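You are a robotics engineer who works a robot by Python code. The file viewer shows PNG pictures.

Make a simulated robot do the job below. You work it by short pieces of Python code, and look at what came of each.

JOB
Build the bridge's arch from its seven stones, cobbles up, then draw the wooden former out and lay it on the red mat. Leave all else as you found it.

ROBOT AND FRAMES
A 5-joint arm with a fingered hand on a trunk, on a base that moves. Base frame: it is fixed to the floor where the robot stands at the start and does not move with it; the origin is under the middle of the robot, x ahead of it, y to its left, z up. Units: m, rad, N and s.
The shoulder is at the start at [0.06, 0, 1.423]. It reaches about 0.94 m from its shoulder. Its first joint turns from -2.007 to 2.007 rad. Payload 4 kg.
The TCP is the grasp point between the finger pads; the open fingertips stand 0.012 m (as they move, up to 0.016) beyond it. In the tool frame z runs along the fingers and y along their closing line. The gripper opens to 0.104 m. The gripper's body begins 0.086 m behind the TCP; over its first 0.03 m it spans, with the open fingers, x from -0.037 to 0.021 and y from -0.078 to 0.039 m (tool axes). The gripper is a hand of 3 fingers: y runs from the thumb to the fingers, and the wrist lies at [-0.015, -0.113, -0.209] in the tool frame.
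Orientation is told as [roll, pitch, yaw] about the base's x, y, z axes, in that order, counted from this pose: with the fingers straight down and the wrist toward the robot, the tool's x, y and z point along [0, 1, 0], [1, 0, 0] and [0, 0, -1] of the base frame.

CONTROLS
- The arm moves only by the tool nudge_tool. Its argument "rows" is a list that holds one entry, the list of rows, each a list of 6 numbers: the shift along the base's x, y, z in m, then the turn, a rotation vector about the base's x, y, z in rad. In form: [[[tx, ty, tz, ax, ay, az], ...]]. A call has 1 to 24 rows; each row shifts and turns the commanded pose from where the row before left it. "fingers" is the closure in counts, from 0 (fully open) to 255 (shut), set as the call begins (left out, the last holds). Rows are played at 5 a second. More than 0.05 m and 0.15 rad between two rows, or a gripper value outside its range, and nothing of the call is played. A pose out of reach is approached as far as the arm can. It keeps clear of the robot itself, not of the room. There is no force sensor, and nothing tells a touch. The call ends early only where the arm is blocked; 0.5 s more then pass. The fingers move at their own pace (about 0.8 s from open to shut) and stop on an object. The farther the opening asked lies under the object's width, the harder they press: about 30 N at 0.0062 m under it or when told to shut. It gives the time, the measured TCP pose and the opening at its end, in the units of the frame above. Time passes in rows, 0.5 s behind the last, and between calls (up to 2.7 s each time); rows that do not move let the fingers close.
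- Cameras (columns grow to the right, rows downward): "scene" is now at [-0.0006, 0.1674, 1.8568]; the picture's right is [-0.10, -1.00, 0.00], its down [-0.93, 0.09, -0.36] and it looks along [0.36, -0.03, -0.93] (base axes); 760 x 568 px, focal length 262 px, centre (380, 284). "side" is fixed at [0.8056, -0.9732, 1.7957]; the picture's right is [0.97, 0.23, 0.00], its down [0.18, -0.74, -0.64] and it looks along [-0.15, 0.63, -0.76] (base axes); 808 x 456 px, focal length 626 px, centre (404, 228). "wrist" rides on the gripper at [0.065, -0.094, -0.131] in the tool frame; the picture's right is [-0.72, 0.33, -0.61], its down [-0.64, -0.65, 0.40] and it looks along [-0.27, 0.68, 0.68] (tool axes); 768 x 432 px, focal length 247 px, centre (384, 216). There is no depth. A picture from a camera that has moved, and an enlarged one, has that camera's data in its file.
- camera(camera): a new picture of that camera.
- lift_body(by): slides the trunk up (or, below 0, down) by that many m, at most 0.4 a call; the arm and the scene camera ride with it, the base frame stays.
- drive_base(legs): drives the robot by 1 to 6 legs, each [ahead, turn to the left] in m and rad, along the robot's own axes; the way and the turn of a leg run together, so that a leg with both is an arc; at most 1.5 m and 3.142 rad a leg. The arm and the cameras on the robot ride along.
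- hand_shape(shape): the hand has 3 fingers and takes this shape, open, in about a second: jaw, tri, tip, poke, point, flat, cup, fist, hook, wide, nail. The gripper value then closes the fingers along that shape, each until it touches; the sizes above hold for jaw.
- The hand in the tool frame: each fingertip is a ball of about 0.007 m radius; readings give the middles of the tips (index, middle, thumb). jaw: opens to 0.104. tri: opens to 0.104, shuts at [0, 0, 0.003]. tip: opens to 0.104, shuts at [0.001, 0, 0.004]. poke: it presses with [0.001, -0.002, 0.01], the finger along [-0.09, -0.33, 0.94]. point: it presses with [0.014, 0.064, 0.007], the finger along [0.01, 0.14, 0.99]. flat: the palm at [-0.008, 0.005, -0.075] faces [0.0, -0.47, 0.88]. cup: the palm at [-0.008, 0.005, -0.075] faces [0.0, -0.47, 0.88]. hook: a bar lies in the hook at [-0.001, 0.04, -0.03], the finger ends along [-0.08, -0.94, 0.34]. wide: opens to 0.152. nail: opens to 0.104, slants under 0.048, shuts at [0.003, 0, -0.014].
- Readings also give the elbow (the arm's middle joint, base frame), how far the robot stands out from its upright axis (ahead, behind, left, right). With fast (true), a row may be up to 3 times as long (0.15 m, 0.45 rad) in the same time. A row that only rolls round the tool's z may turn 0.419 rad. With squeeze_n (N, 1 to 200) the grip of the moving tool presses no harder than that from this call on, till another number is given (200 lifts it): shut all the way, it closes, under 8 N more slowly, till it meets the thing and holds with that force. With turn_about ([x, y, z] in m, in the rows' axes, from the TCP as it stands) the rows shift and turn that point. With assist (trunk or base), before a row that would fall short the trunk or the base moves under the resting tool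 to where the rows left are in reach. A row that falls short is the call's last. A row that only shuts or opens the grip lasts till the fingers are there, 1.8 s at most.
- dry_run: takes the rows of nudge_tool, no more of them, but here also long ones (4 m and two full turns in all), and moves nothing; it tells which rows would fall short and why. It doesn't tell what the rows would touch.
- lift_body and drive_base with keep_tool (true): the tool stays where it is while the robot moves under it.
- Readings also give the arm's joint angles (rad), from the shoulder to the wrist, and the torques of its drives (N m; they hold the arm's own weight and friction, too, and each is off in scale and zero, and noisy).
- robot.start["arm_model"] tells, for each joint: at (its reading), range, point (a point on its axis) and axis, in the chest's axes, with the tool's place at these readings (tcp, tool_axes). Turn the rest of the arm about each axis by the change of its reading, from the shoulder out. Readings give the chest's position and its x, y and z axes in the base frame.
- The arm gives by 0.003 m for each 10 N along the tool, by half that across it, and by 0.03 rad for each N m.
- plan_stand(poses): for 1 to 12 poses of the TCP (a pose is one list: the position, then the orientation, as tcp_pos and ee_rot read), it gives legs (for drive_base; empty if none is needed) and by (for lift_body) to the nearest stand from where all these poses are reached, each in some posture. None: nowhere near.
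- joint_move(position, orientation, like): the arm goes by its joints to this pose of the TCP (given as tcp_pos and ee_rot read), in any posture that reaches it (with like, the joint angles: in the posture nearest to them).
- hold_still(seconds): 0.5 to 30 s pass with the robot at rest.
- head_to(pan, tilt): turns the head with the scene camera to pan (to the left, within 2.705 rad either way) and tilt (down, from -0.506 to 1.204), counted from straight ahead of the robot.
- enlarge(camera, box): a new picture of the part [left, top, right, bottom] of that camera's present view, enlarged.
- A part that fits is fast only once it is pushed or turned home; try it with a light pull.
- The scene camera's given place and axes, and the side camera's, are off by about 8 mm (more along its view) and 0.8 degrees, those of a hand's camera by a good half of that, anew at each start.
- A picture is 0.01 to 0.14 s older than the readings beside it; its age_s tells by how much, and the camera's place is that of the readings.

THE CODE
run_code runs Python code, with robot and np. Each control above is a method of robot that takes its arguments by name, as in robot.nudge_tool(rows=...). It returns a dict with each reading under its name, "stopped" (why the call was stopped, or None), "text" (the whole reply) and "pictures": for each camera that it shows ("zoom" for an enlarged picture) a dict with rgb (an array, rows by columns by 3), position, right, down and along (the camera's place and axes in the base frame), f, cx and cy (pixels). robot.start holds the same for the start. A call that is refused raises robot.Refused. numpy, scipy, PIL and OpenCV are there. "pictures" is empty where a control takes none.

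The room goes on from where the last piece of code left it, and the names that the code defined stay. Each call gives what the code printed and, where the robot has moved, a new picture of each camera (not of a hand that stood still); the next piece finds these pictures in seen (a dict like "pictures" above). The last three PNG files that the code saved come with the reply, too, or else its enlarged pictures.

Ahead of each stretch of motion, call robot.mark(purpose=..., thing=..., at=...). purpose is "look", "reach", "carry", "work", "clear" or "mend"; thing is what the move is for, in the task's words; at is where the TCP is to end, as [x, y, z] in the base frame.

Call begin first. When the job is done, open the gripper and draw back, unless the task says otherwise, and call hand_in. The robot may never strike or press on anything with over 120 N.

Request:
begin()

```text
The code runs in /workdir/runs/start0.
clock: 0.0
tcp_pos: [0.2807, 0.1892, 0.7527]
ee_rot: [0.168, -0.991, 0.508]
opening: 0.1035
shape: jaw
fingertips: [[0.0063, 0.058, 0.0029], [-0.012, 0.0595, 0.0043], [0.0004, -0.0591, 0.0022]]
joint angles: [-0.646, 2.59, 0.0, 0.918, 0.0, -2.011, 0.093]
joint torques: [-0.63, -6.73, -0.36, 0.25, 0.14, -1.21, 0.01]
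elbow: [0.1773, 0.0882, 1.1134]
trunk travel left (down, up): [-0.936, 0.054]
robot x, y, heading: [-0.0018, 0.0017, 0.002]
stands out: [0.331, 0.286, 0.326, 0.326]
chest position: [0.0011, 0.0, 1.4226]
chest axes: [[1.0, 0.0, 0.0], [0.0, 1.0, -0.0001], [0.0, 0.0001, 1.0]]
head pan, tilt: [-0.096, 1.201]
at 0 s; pictures: scene, wrist, side
```

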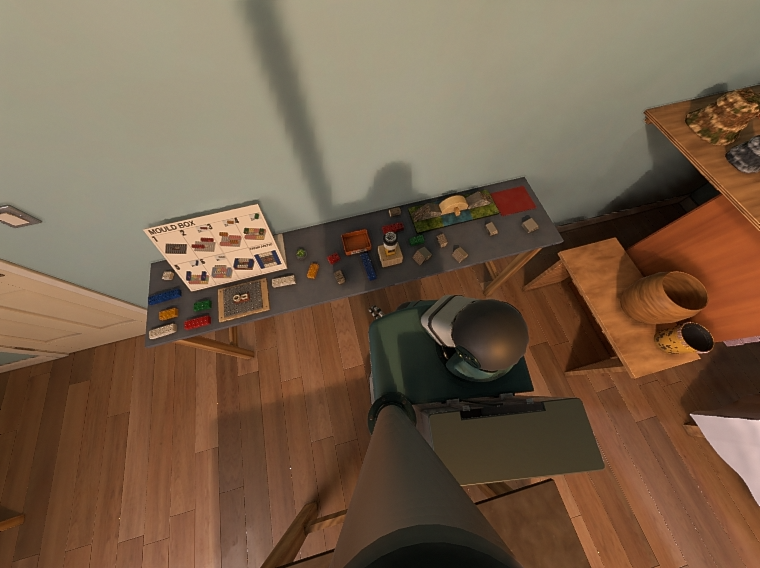

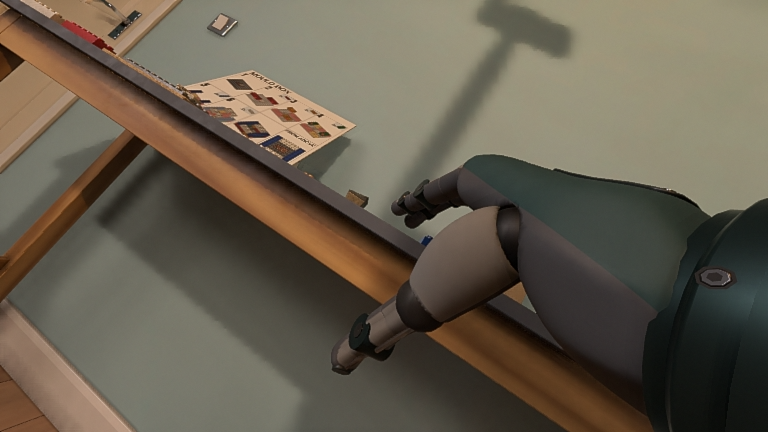

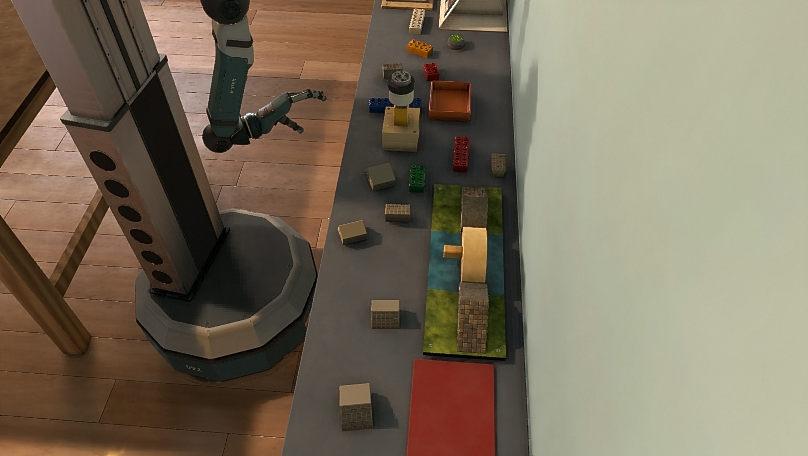

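```python
import json
print(robot.start.keys())
print(robot.start['arm_model'])
print({k:{kk:vv for kk,vv in v.items() if kk!='rgb'} for k,v in robot.start['pictures'].items()})
from PIL import Image
r=robot.enlarge(camera='scene',box=[380,170,570,290]); Image.fromarray(r['pictures']['zoom']['rgb']).save('a.png')
print(r['text'])
r=robot.enlarge(camera='side',box=[320,140,540,300]); Image.fromarray(r['pictures']['zoom']['rgb']).save('b.png')
r=robot.enlarge(camera='side',box=[320,280,540,456]); Image.fromarray(r['pictures']['zoom']['rgb']).save('c.png')
print({kk:vv for kk,vv in r['pictures']['zoom'].items() if kk!='rgb'})
```

```text
dict_keys(['stopped', 'text', 'clock', 'tcp_pos', 'ee_rot', 'opening', 'shape', 'fingertips', 'joint angles', 'joint torques', 'elbow', 'trunk travel left (down, up)', 'robot x, y, heading', 'stands out', 'chest position', 'chest axes', 'head pan, tilt', 'pictures', 'arm_model'])
{'at': [-0.64525, 2.59077, 0.0, 0.91804, 0.0, -2.0101, 0.09268], 'range': [[-1.95477, 1.95477], [-0.31416, 2.70526], [0.0, 0.0], [0.03491, 2.56563], [0.0, 0.0], [-2.00713, 2.00713], [-3.00197, 3.00197]], 'point': [[0.06, -0.0002, -0.0999], [0.06, -0.0002, 0.0001], [0.1026, 0.0319, -0.0867], [0.1765, 0.0875, -0.3087], [0.1718, 0.084, -0.428], [0.1026, 0.032, -0.6531], [0.1584, 0.074, -0.648]], 'axis': [[0.0, 0.0001, -1.0], [-0.6014, 0.7989, 0.0001], [0.0, 0.0, 0.0], [-0.6014, 0.7989, 0.0001], [0.0, 0.0, 0.0], [-0.6014, 0.7989, 0.0001], [0.7968, 0.5999, 0.072]], 'slides': [False, False, False, False, False, False, False], 'tcp': [0.2811, 0.1893, -0.6698], 'tool_axes': [[-0.6042, 0.7915, 0.0925], [0.4783, 0.2674, 0.8365], [0.6373, 0.5496, -0.5401]]}
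{'scene': {'position': array([-6.0000e-04,  1.6740e-01,  1.8568e+00]), 'right': array([-9.540e-02, -9.954e-01,  1.000e-04]), 'down': array([-0.9278,  0.0889, -0.3624]), 'along': array([ 0.3607, -0.0347, -0.932 ]), 'f': 262.2, 'cx': 380.0, 'cy': 284.0, 'age_s': 0.032}, 'wrist': {'position': array([0.1139, 0.1424, 0.7505]), 'right': array([ 0.1989, -0.8201,  0.5367]), 'down': array([ 0.3311, -0.4592, -0.8244]), 'along': array([0.9224, 0.3416, 0.1803]), 'f': 247.2, 'cx': 384.0, 'cy': 216.0, 'age_s': 0.049}, 'side': {'position': array([ 0.8056, -0.9732,  1.7957]), 'right': array([0.973, 0.231, 0.   ]), 'down': array([ 0.1766, -0.7438, -0.6446]), 'along': array([-0.1489,  0.6272, -0.7645]), 'f': 626.4, 'cx': 404.0, 'cy': 228.0, 'age_s': 0.052}}
4.00 times; it has an f, cx and cy of its own
{'position': array([ 0.8056, -0.9732,  1.7957]), 'right': array([0.973, 0.231, 0.   ]), 'down': array([ 0.1766, -0.7438, -0.6446]), 'along': array([-0.1489,  0.6272, -0.7645]), 'f': 1623.0, 'cx': 336.6, 'cy': -134.7, 'age_s': 0.052}
at 0 s; pictures: a.png, b.png, c.png
```

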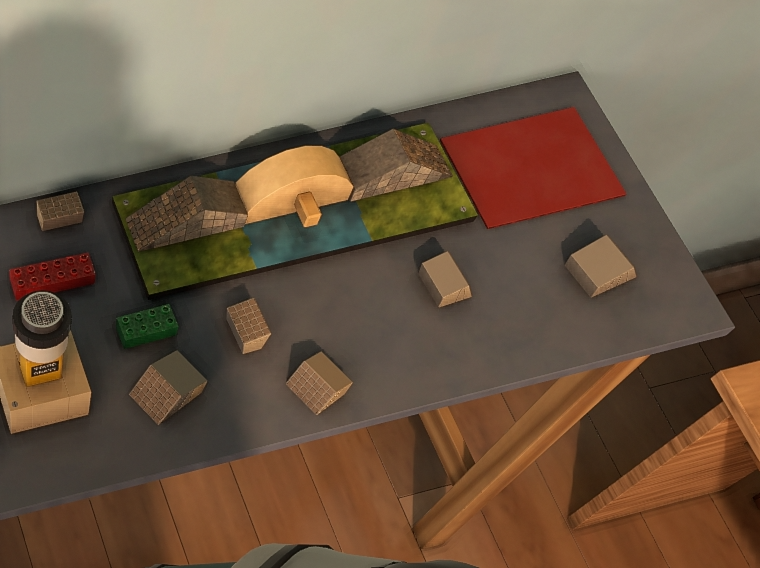

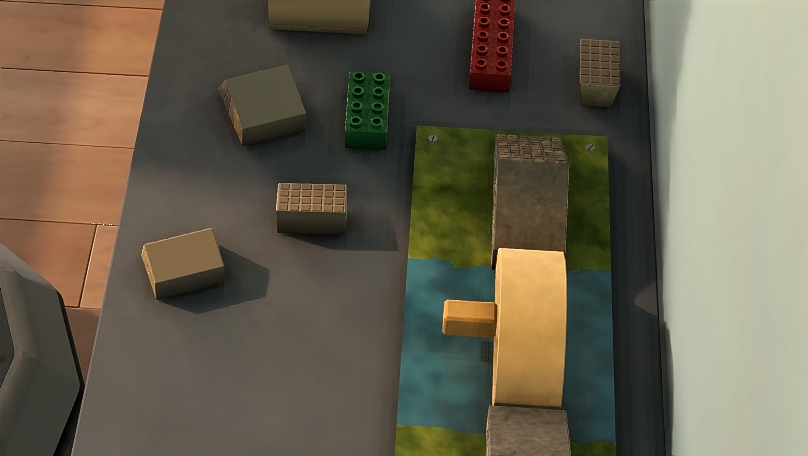

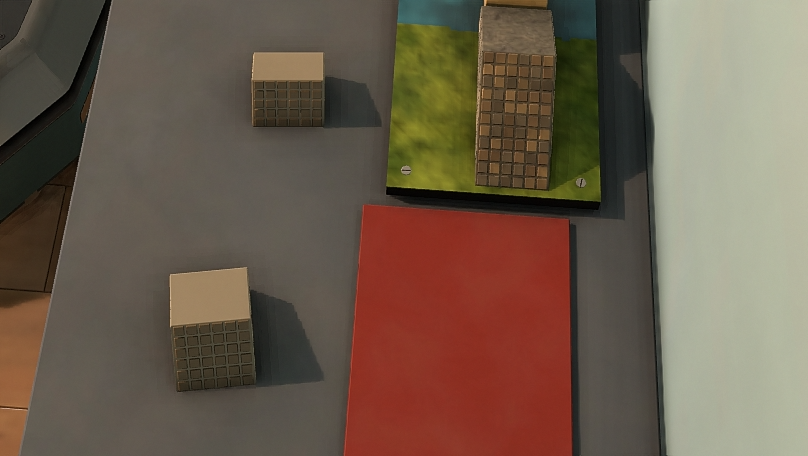

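```python
def zoom(cam,box,name=None):
    r=robot.enlarge(camera=cam,box=box); p=r['pictures']['zoom']
    if name: Image.fromarray(p['rgb']).save(name)
    return p
Z1=zoom('scene',[270,200,410,305],'a.png')
Z2=zoom('scene',[400,170,526,264],'b.png')
Z3=zoom('side',[350,20,530,160],'c.png')
```

```text
at 0 s; pictures: a.png, b.png, c.png
```

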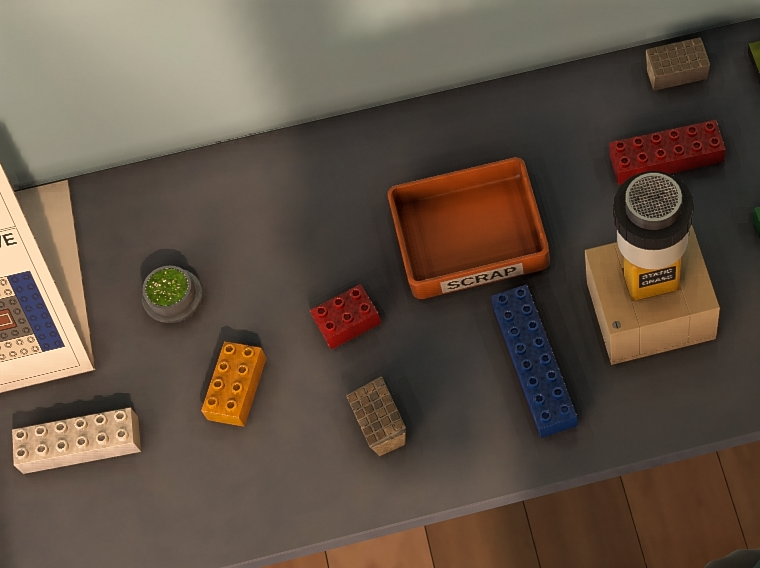

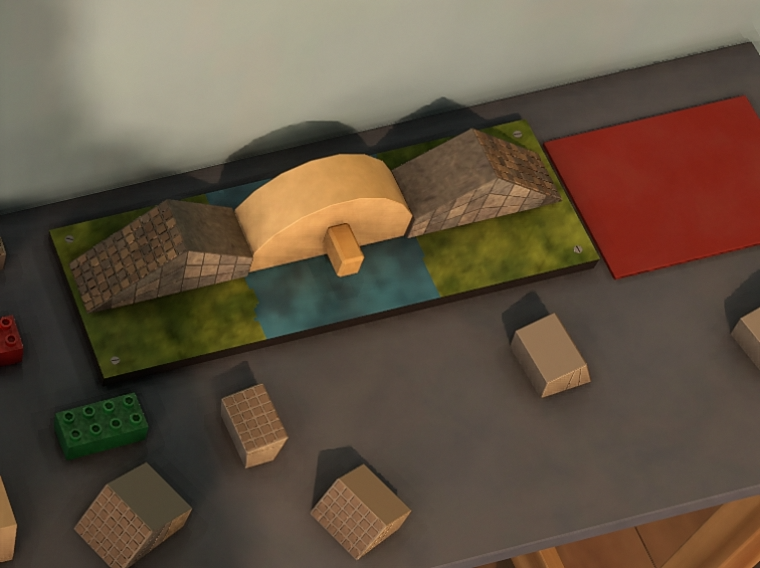

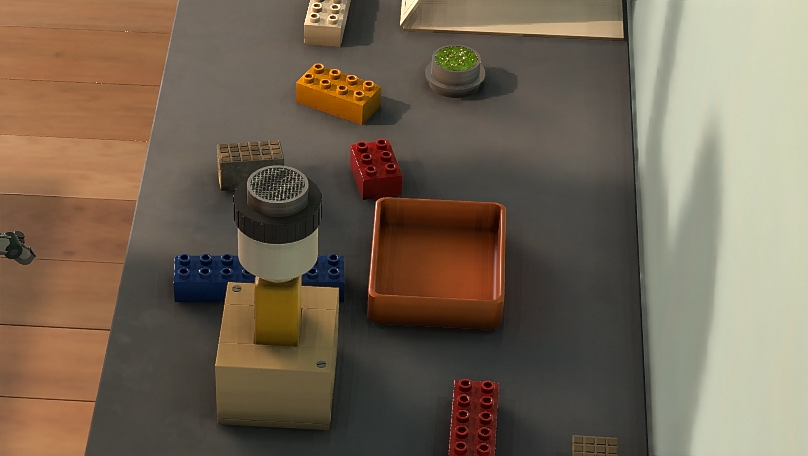

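```python
import cv2
S0=robot.start['pictures']
def up(p,box,s):
    l,t,r,b=box
    return cv2.resize(p['rgb'][t:b,l:r],None,fx=s,fy=s,interpolation=cv2.INTER_CUBIC)
Z4=zoom('scene',[140,190,300,350],'a.png')
Z5=zoom('scene',[405,190,505,265],'b.png'); print(Z5['f'],Z5['rgb'].shape)
Z6=zoom('side',[325,150,460,255],'c.png'); print(Z6['f'],Z6['rgb'].shape)
```

```text
1985.7 (568, 760, 3)
2720.5 (456, 808, 3)
at 0 s; pictures: a.png, b.png, c.png
```

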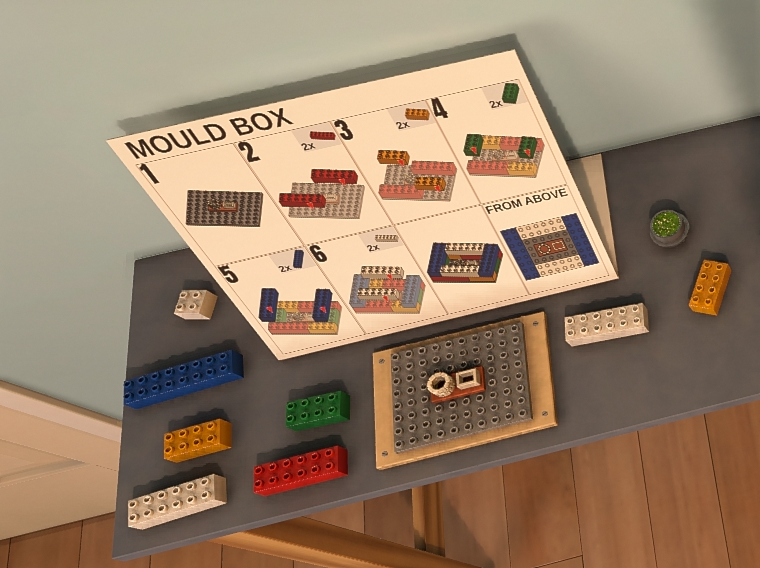

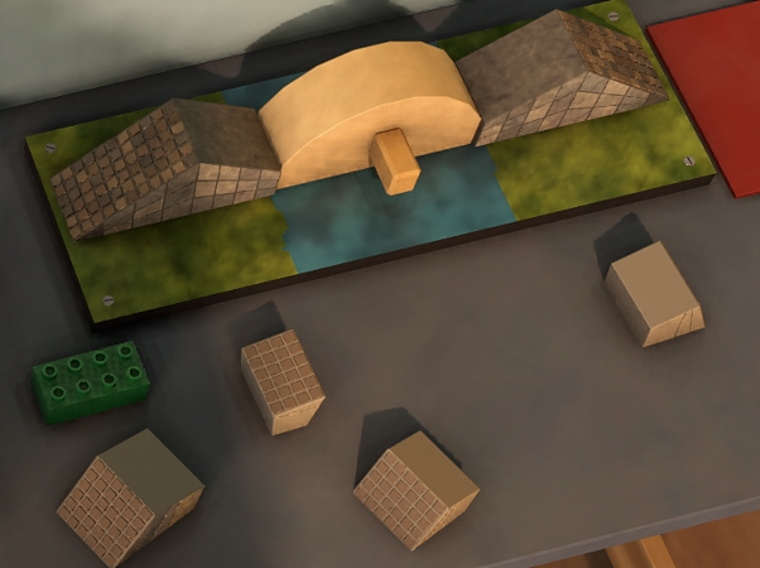

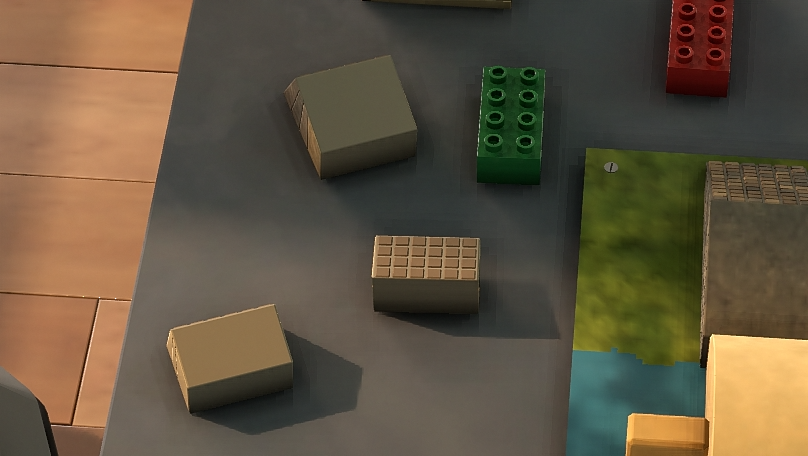

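```python
def ray(p,u,v):
    d=np.array(p['along'])+np.array(p['right'])*(u-p['cx'])/p['f']+np.array(p['down'])*(v-p['cy'])/p['f']
    return np.array(p['position']),d/np.linalg.norm(d)
def proj(p,X):
    d=np.asarray(X)-p['position']; z=d@p['along']
    return np.stack([p['cx']+p['f']*(d@p['right'])/z,p['cy']+p['f']*(d@p['down'])/z],-1)
def tri(*obs):
    A=np.zeros((3,3));b=np.zeros(3);R=[]
    for p,u,v in obs:
        o,d=ray(p,u,v);M=np.eye(3)-np.outer(d,d);A+=M;b+=M@o;R.append((o,M))
    X=np.linalg.solve(A,b)
    return X,[float(np.linalg.norm(M@(X-o))) for o,M in R]
def onz(p,u,v,z):
    o,d=ray(p,u,v);return o+d*(z-o[2])/d[2]
np.set_printoptions(precision=4,suppress=True,linewidth=150)
print('screw',tri((Z5,108,300),(Z6,611,167)))
for a,b in [((241,348),(480,238)),((293,329),(480,280)),((325,396),(372,278)),((270,417),(375,236))]:
    print('C',tri((Z5,*a),(Z6,*b)))
Z7=zoom('side',[400,170,530,270],'a.png')
Z8=zoom('side',[400,270,530,370],'b.png')
Z9=zoom('scene',[460,185,560,260],'c.png')
```

```text
screw (array([ 0.6577, -0.0683,  0.8312]), [0.013070918808803131, 0.013070918808803131])
C (array([ 0.6087, -0.1387,  0.8437]), [0.012459296542743432, 0.012459296542743387])
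C (array([ 0.6154, -0.1695,  0.8495]), [0.012789304217604, 0.012789304217604039])
C (array([ 0.5673, -0.1796,  0.8504]), [0.011819449952653377, 0.011819449952653336])
C (array([ 0.5605, -0.1476,  0.8433]), [0.011731503527746127, 0.011731503527746216])
at 0 s; pictures: a.png, b.png, c.png
```

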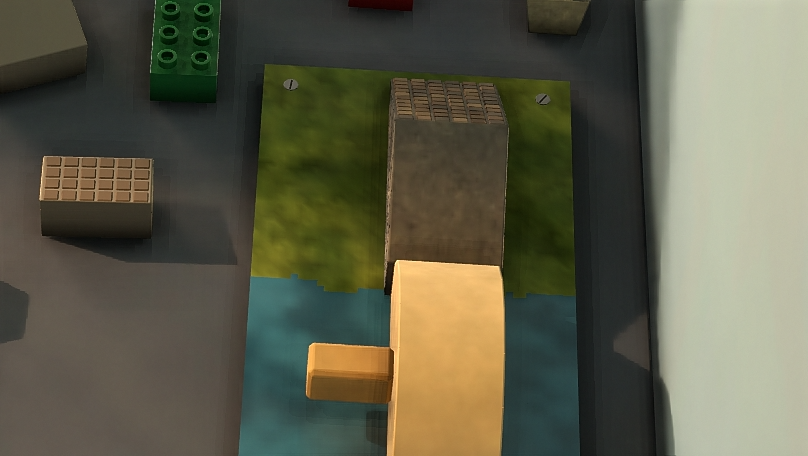

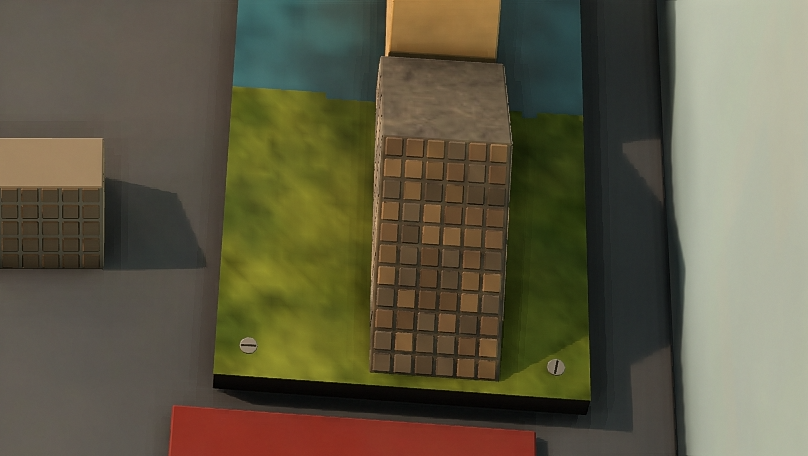

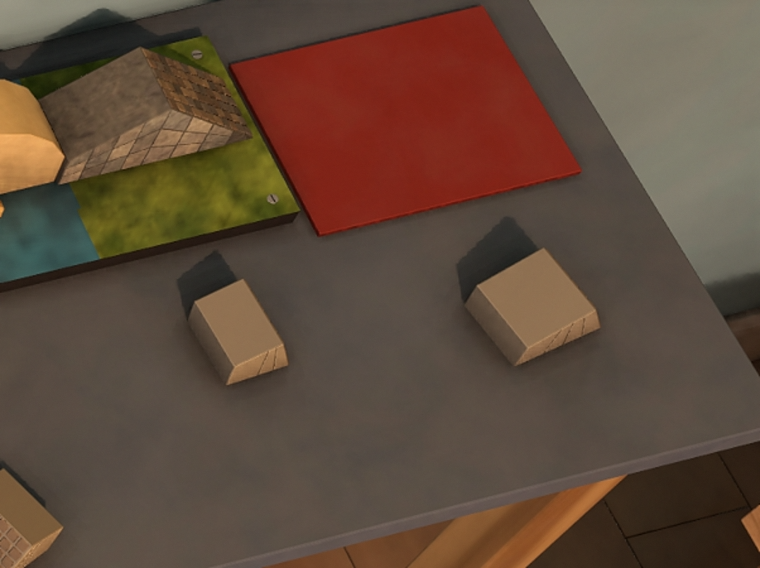

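```python
import os
print(os.getcwd())
def zc(cam,u,v,k,name=None):
    W,H={'scene':(760,568),'side':(808,456),'wrist':(768,432)}[cam]
    w,h=W/k,H/k
    l=min(max(u-w/2,0),W-w); t=min(max(v-h/2,0),H-h)
    return zoom(cam,[int(round(l)),int(round(t)),int(round(l+w)),int(round(t+h))],name)
sc={'A':(340,277),'B':(394,213),'C':(441,240),'D':(422,256),'E':(460,254),'F':(491,229),'G':(530,225)}
sd={'A':(392,72),'B':(498,164),'C':(398,212),'D':(381,177),'E':(352,232),'F':(385,314),'G':(356,406)}
ZS={};ZD={}
for k in sc:
    ZS[k]=zc('scene',*sc[k],20); ZD[k]=zc('side',*sd[k],8)
    print(k,ZS[k]['f'],ZD[k]['f'])
    im=np.zeros((568,760+808,3),np.uint8); im[:,:760]=ZS[k]['rgb']; im[:456,760:]=ZD[k]['rgb']
    Image.fromarray(im).save(f'st_{k}.png')
```

```text
/workdir/runs/start0
A 4195.1 5061.5
B 4195.1 5061.5
C 4195.1 5061.5
D 4195.1 4925.0
E 4195.1 5061.5
F 4195.1 4962.3
G 4195.1 5061.5
at 0 s; pictures: st_E.png, st_F.png, st_G.png
```

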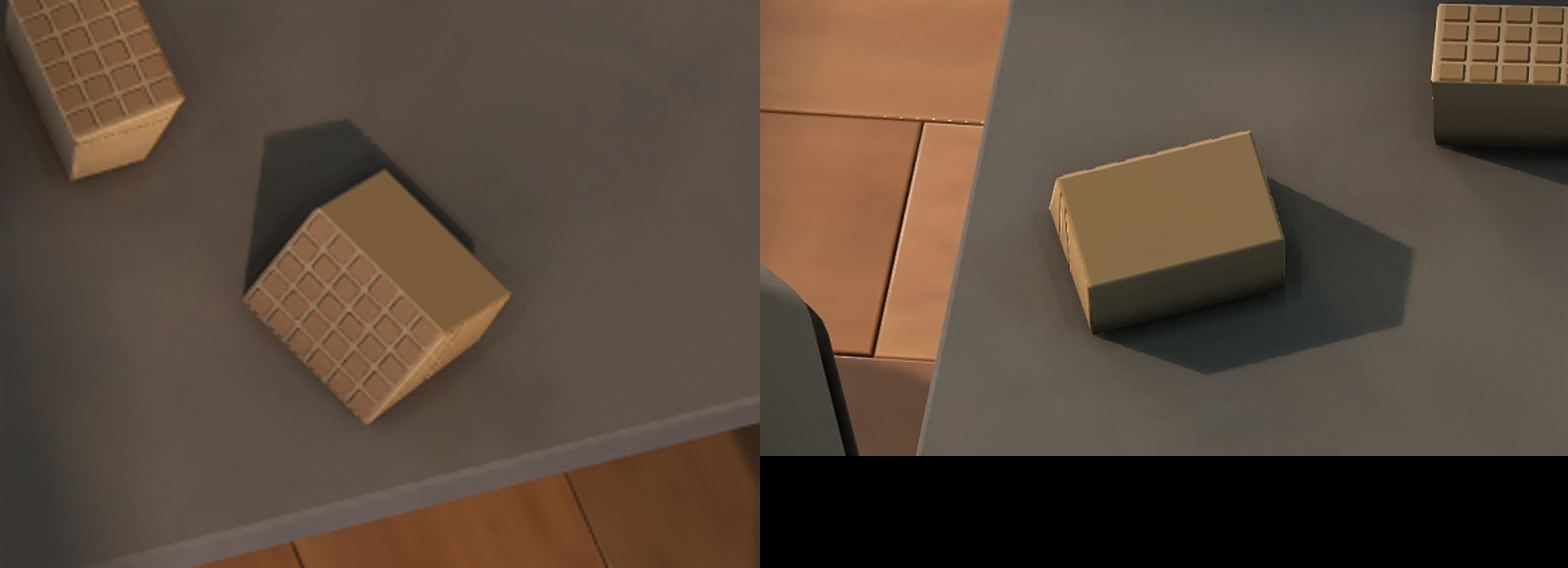

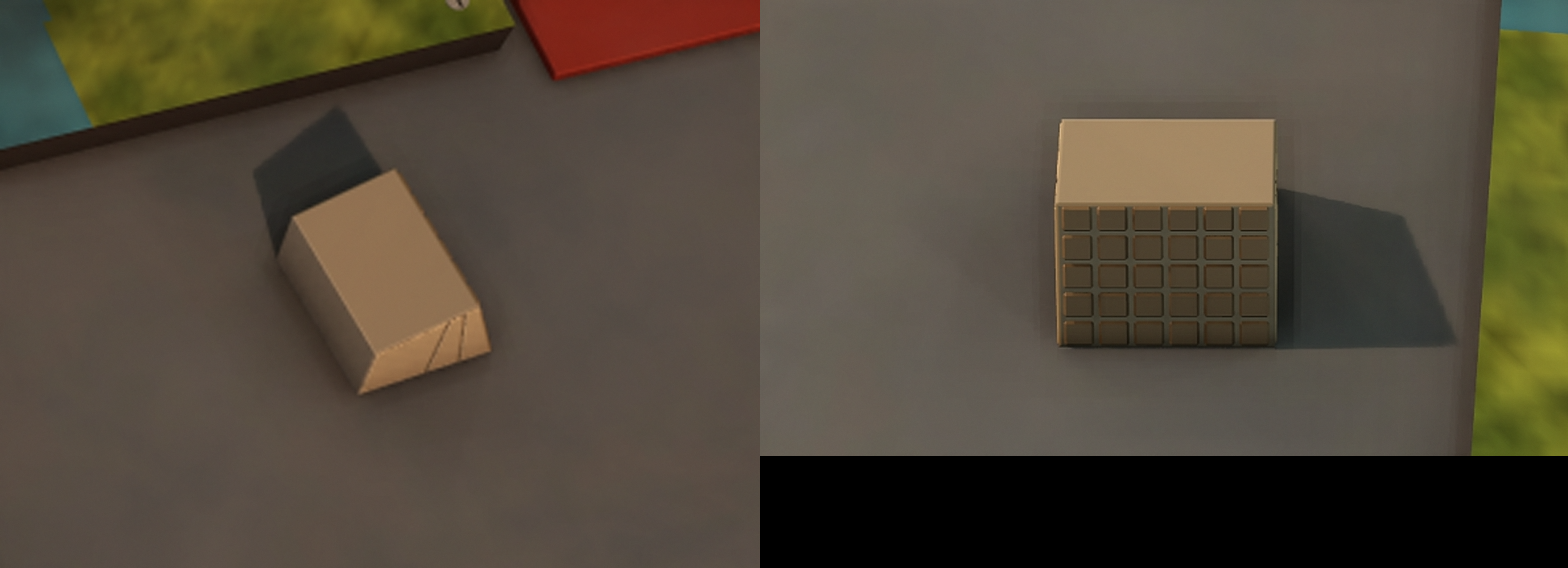

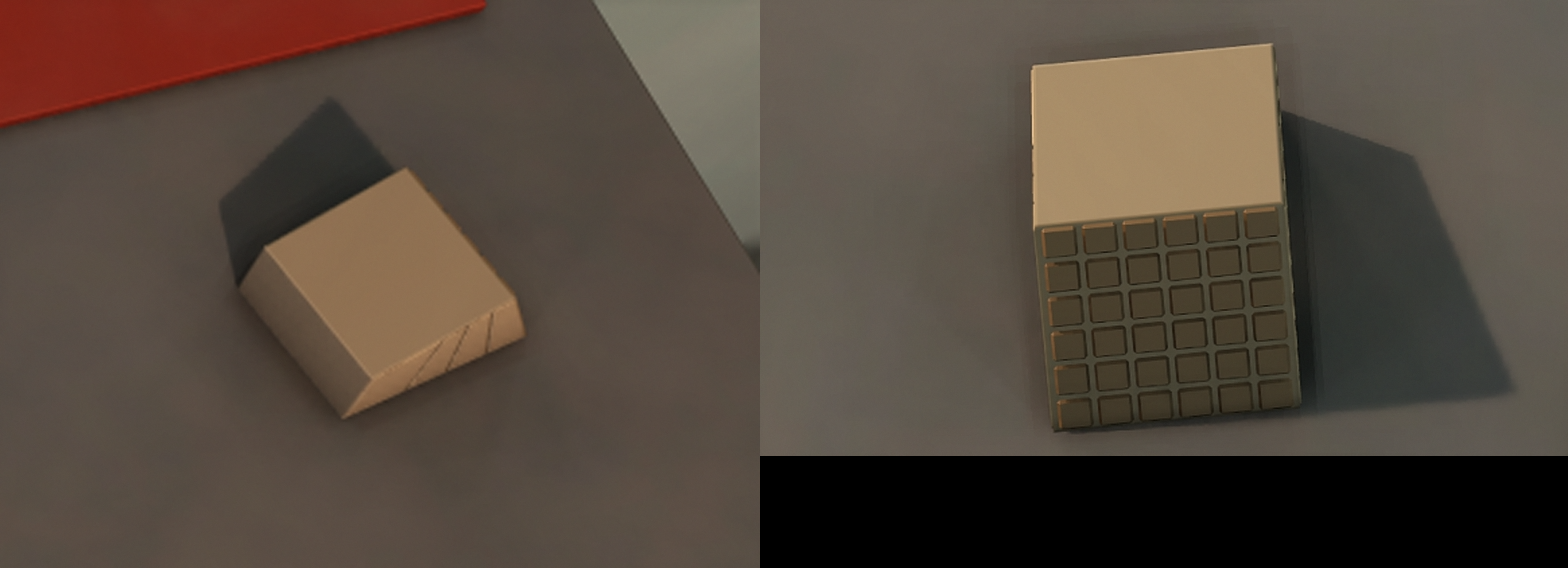

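View /workdir/runs/start0/st_A.png

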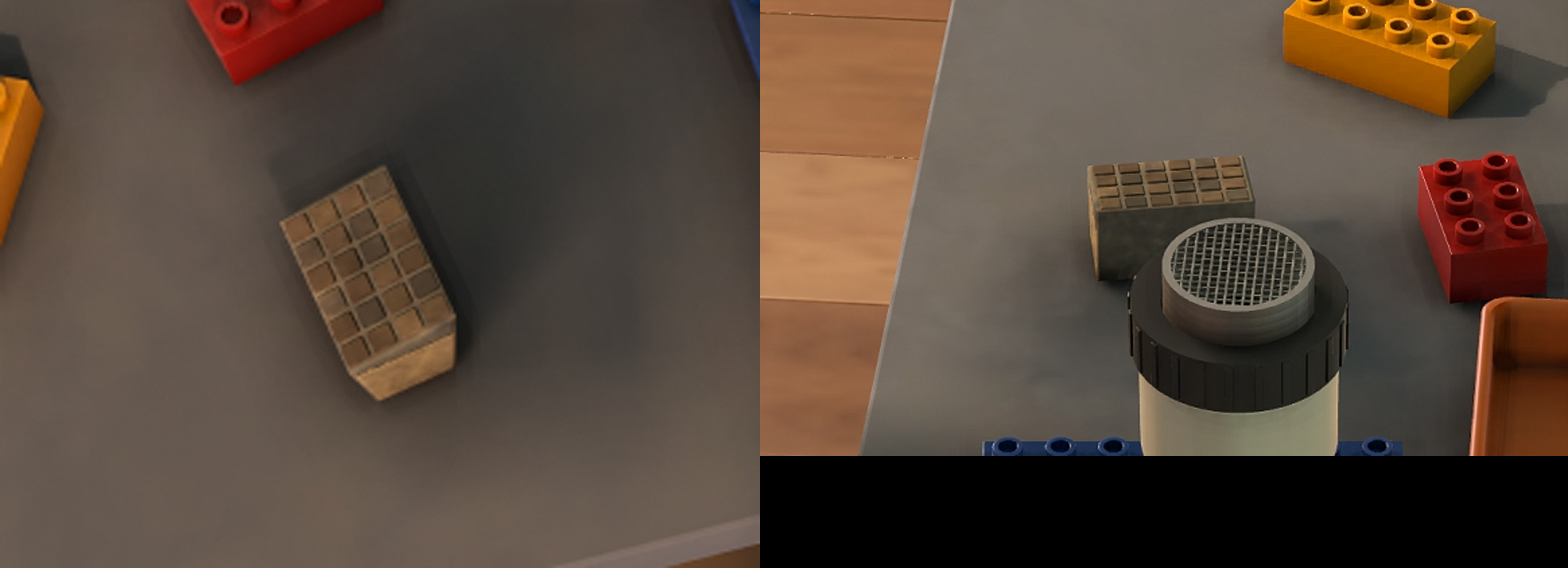

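View /workdir/runs/start0/st_B.png

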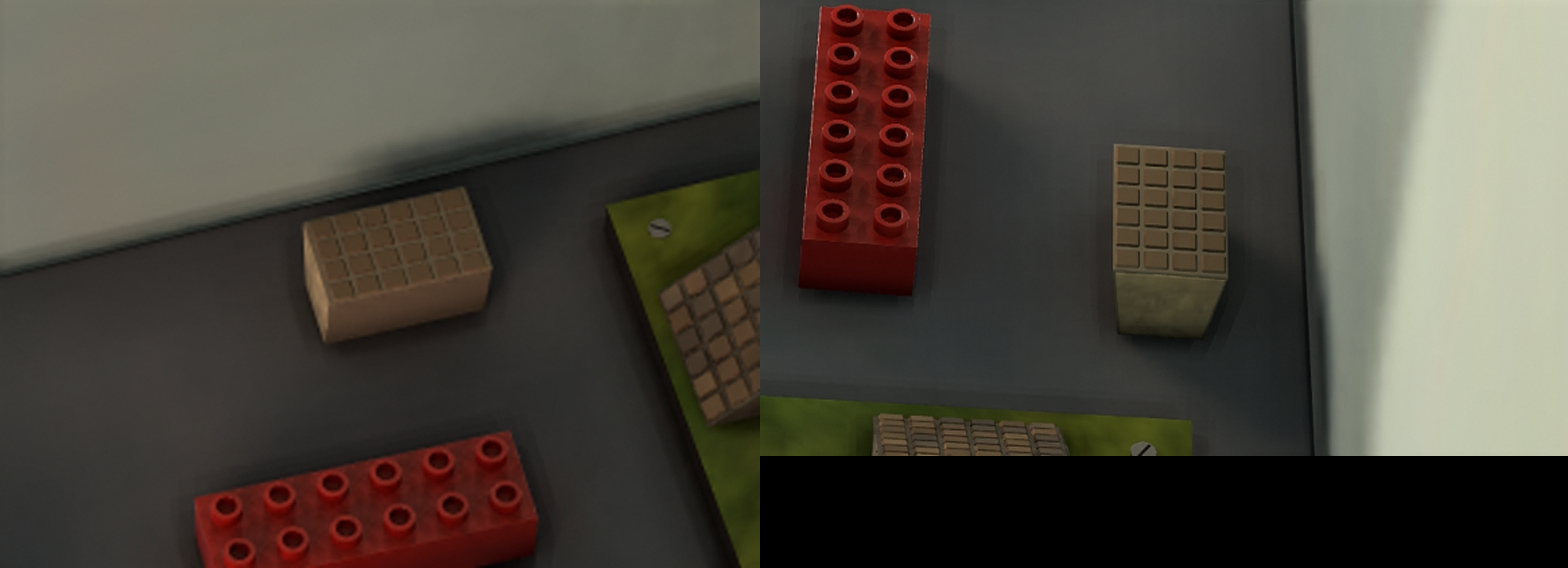

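View /workdir/runs/start0/st_C.png

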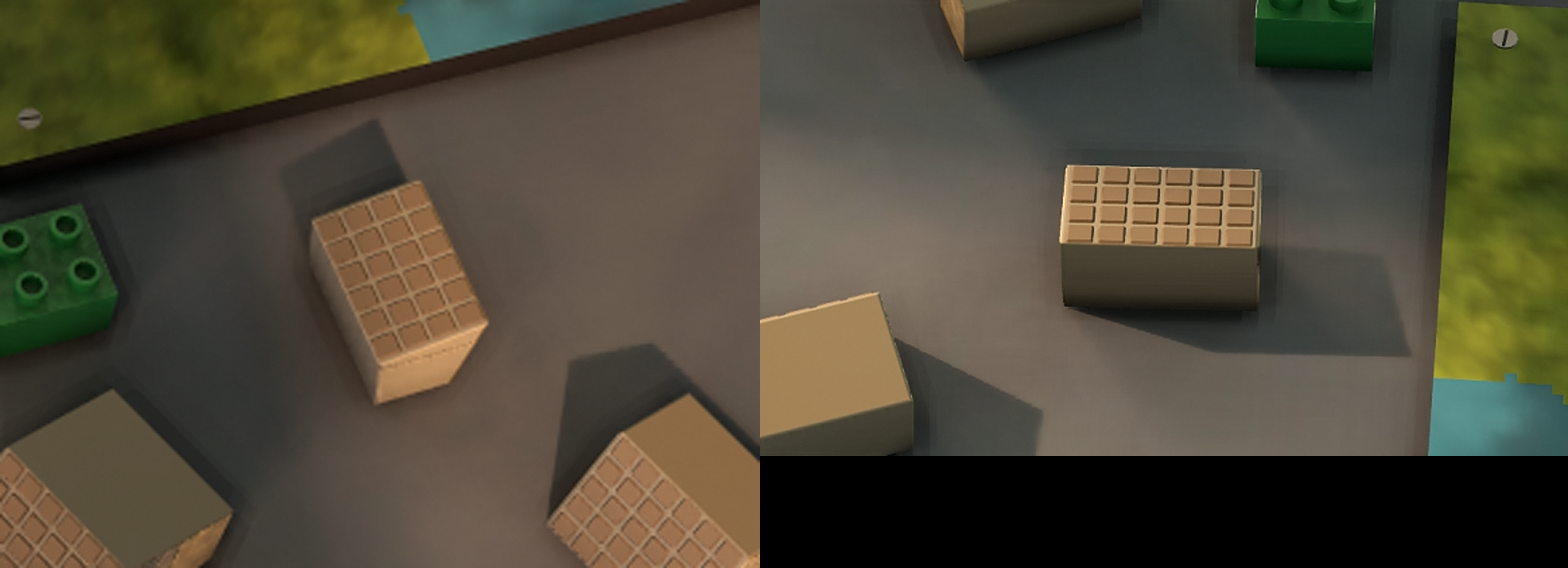

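View /workdir/runs/start0/st_D.png

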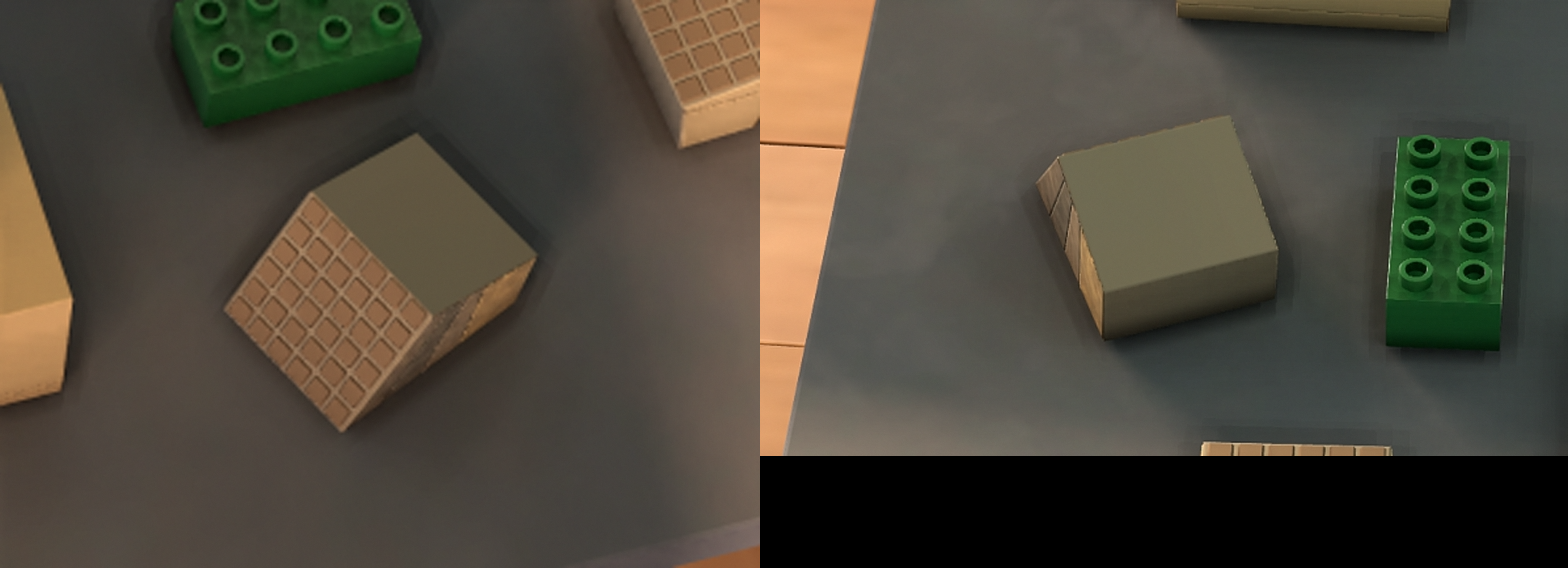

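```python
def pair(a,b,name):
    h=max(a['rgb'].shape[0],b['rgb'].shape[0]); wa=a['rgb'].shape[1]
    im=np.zeros((h,wa+b['rgb'].shape[1],3),np.uint8); im[:a['rgb'].shape[0],:wa]=a['rgb']; im[:b['rgb'].shape[0],wa:]=b['rgb']
    Image.fromarray(im).save(name)
BL=zc('scene',428,213,14); BM=zc('scene',453,207,14); BR=zc('scene',482,202,14)
pair(BL,BR,'a.png')
HS=zc('scene',378,312,14); HD=zc('side',305,110,7)
pair(HS,HD,'b.png')
BD=zc('side',468,258,5.5)
pair(BM,BD,'c.png')
```

```text
at 0 s; pictures: a.png, b.png, c.png
```

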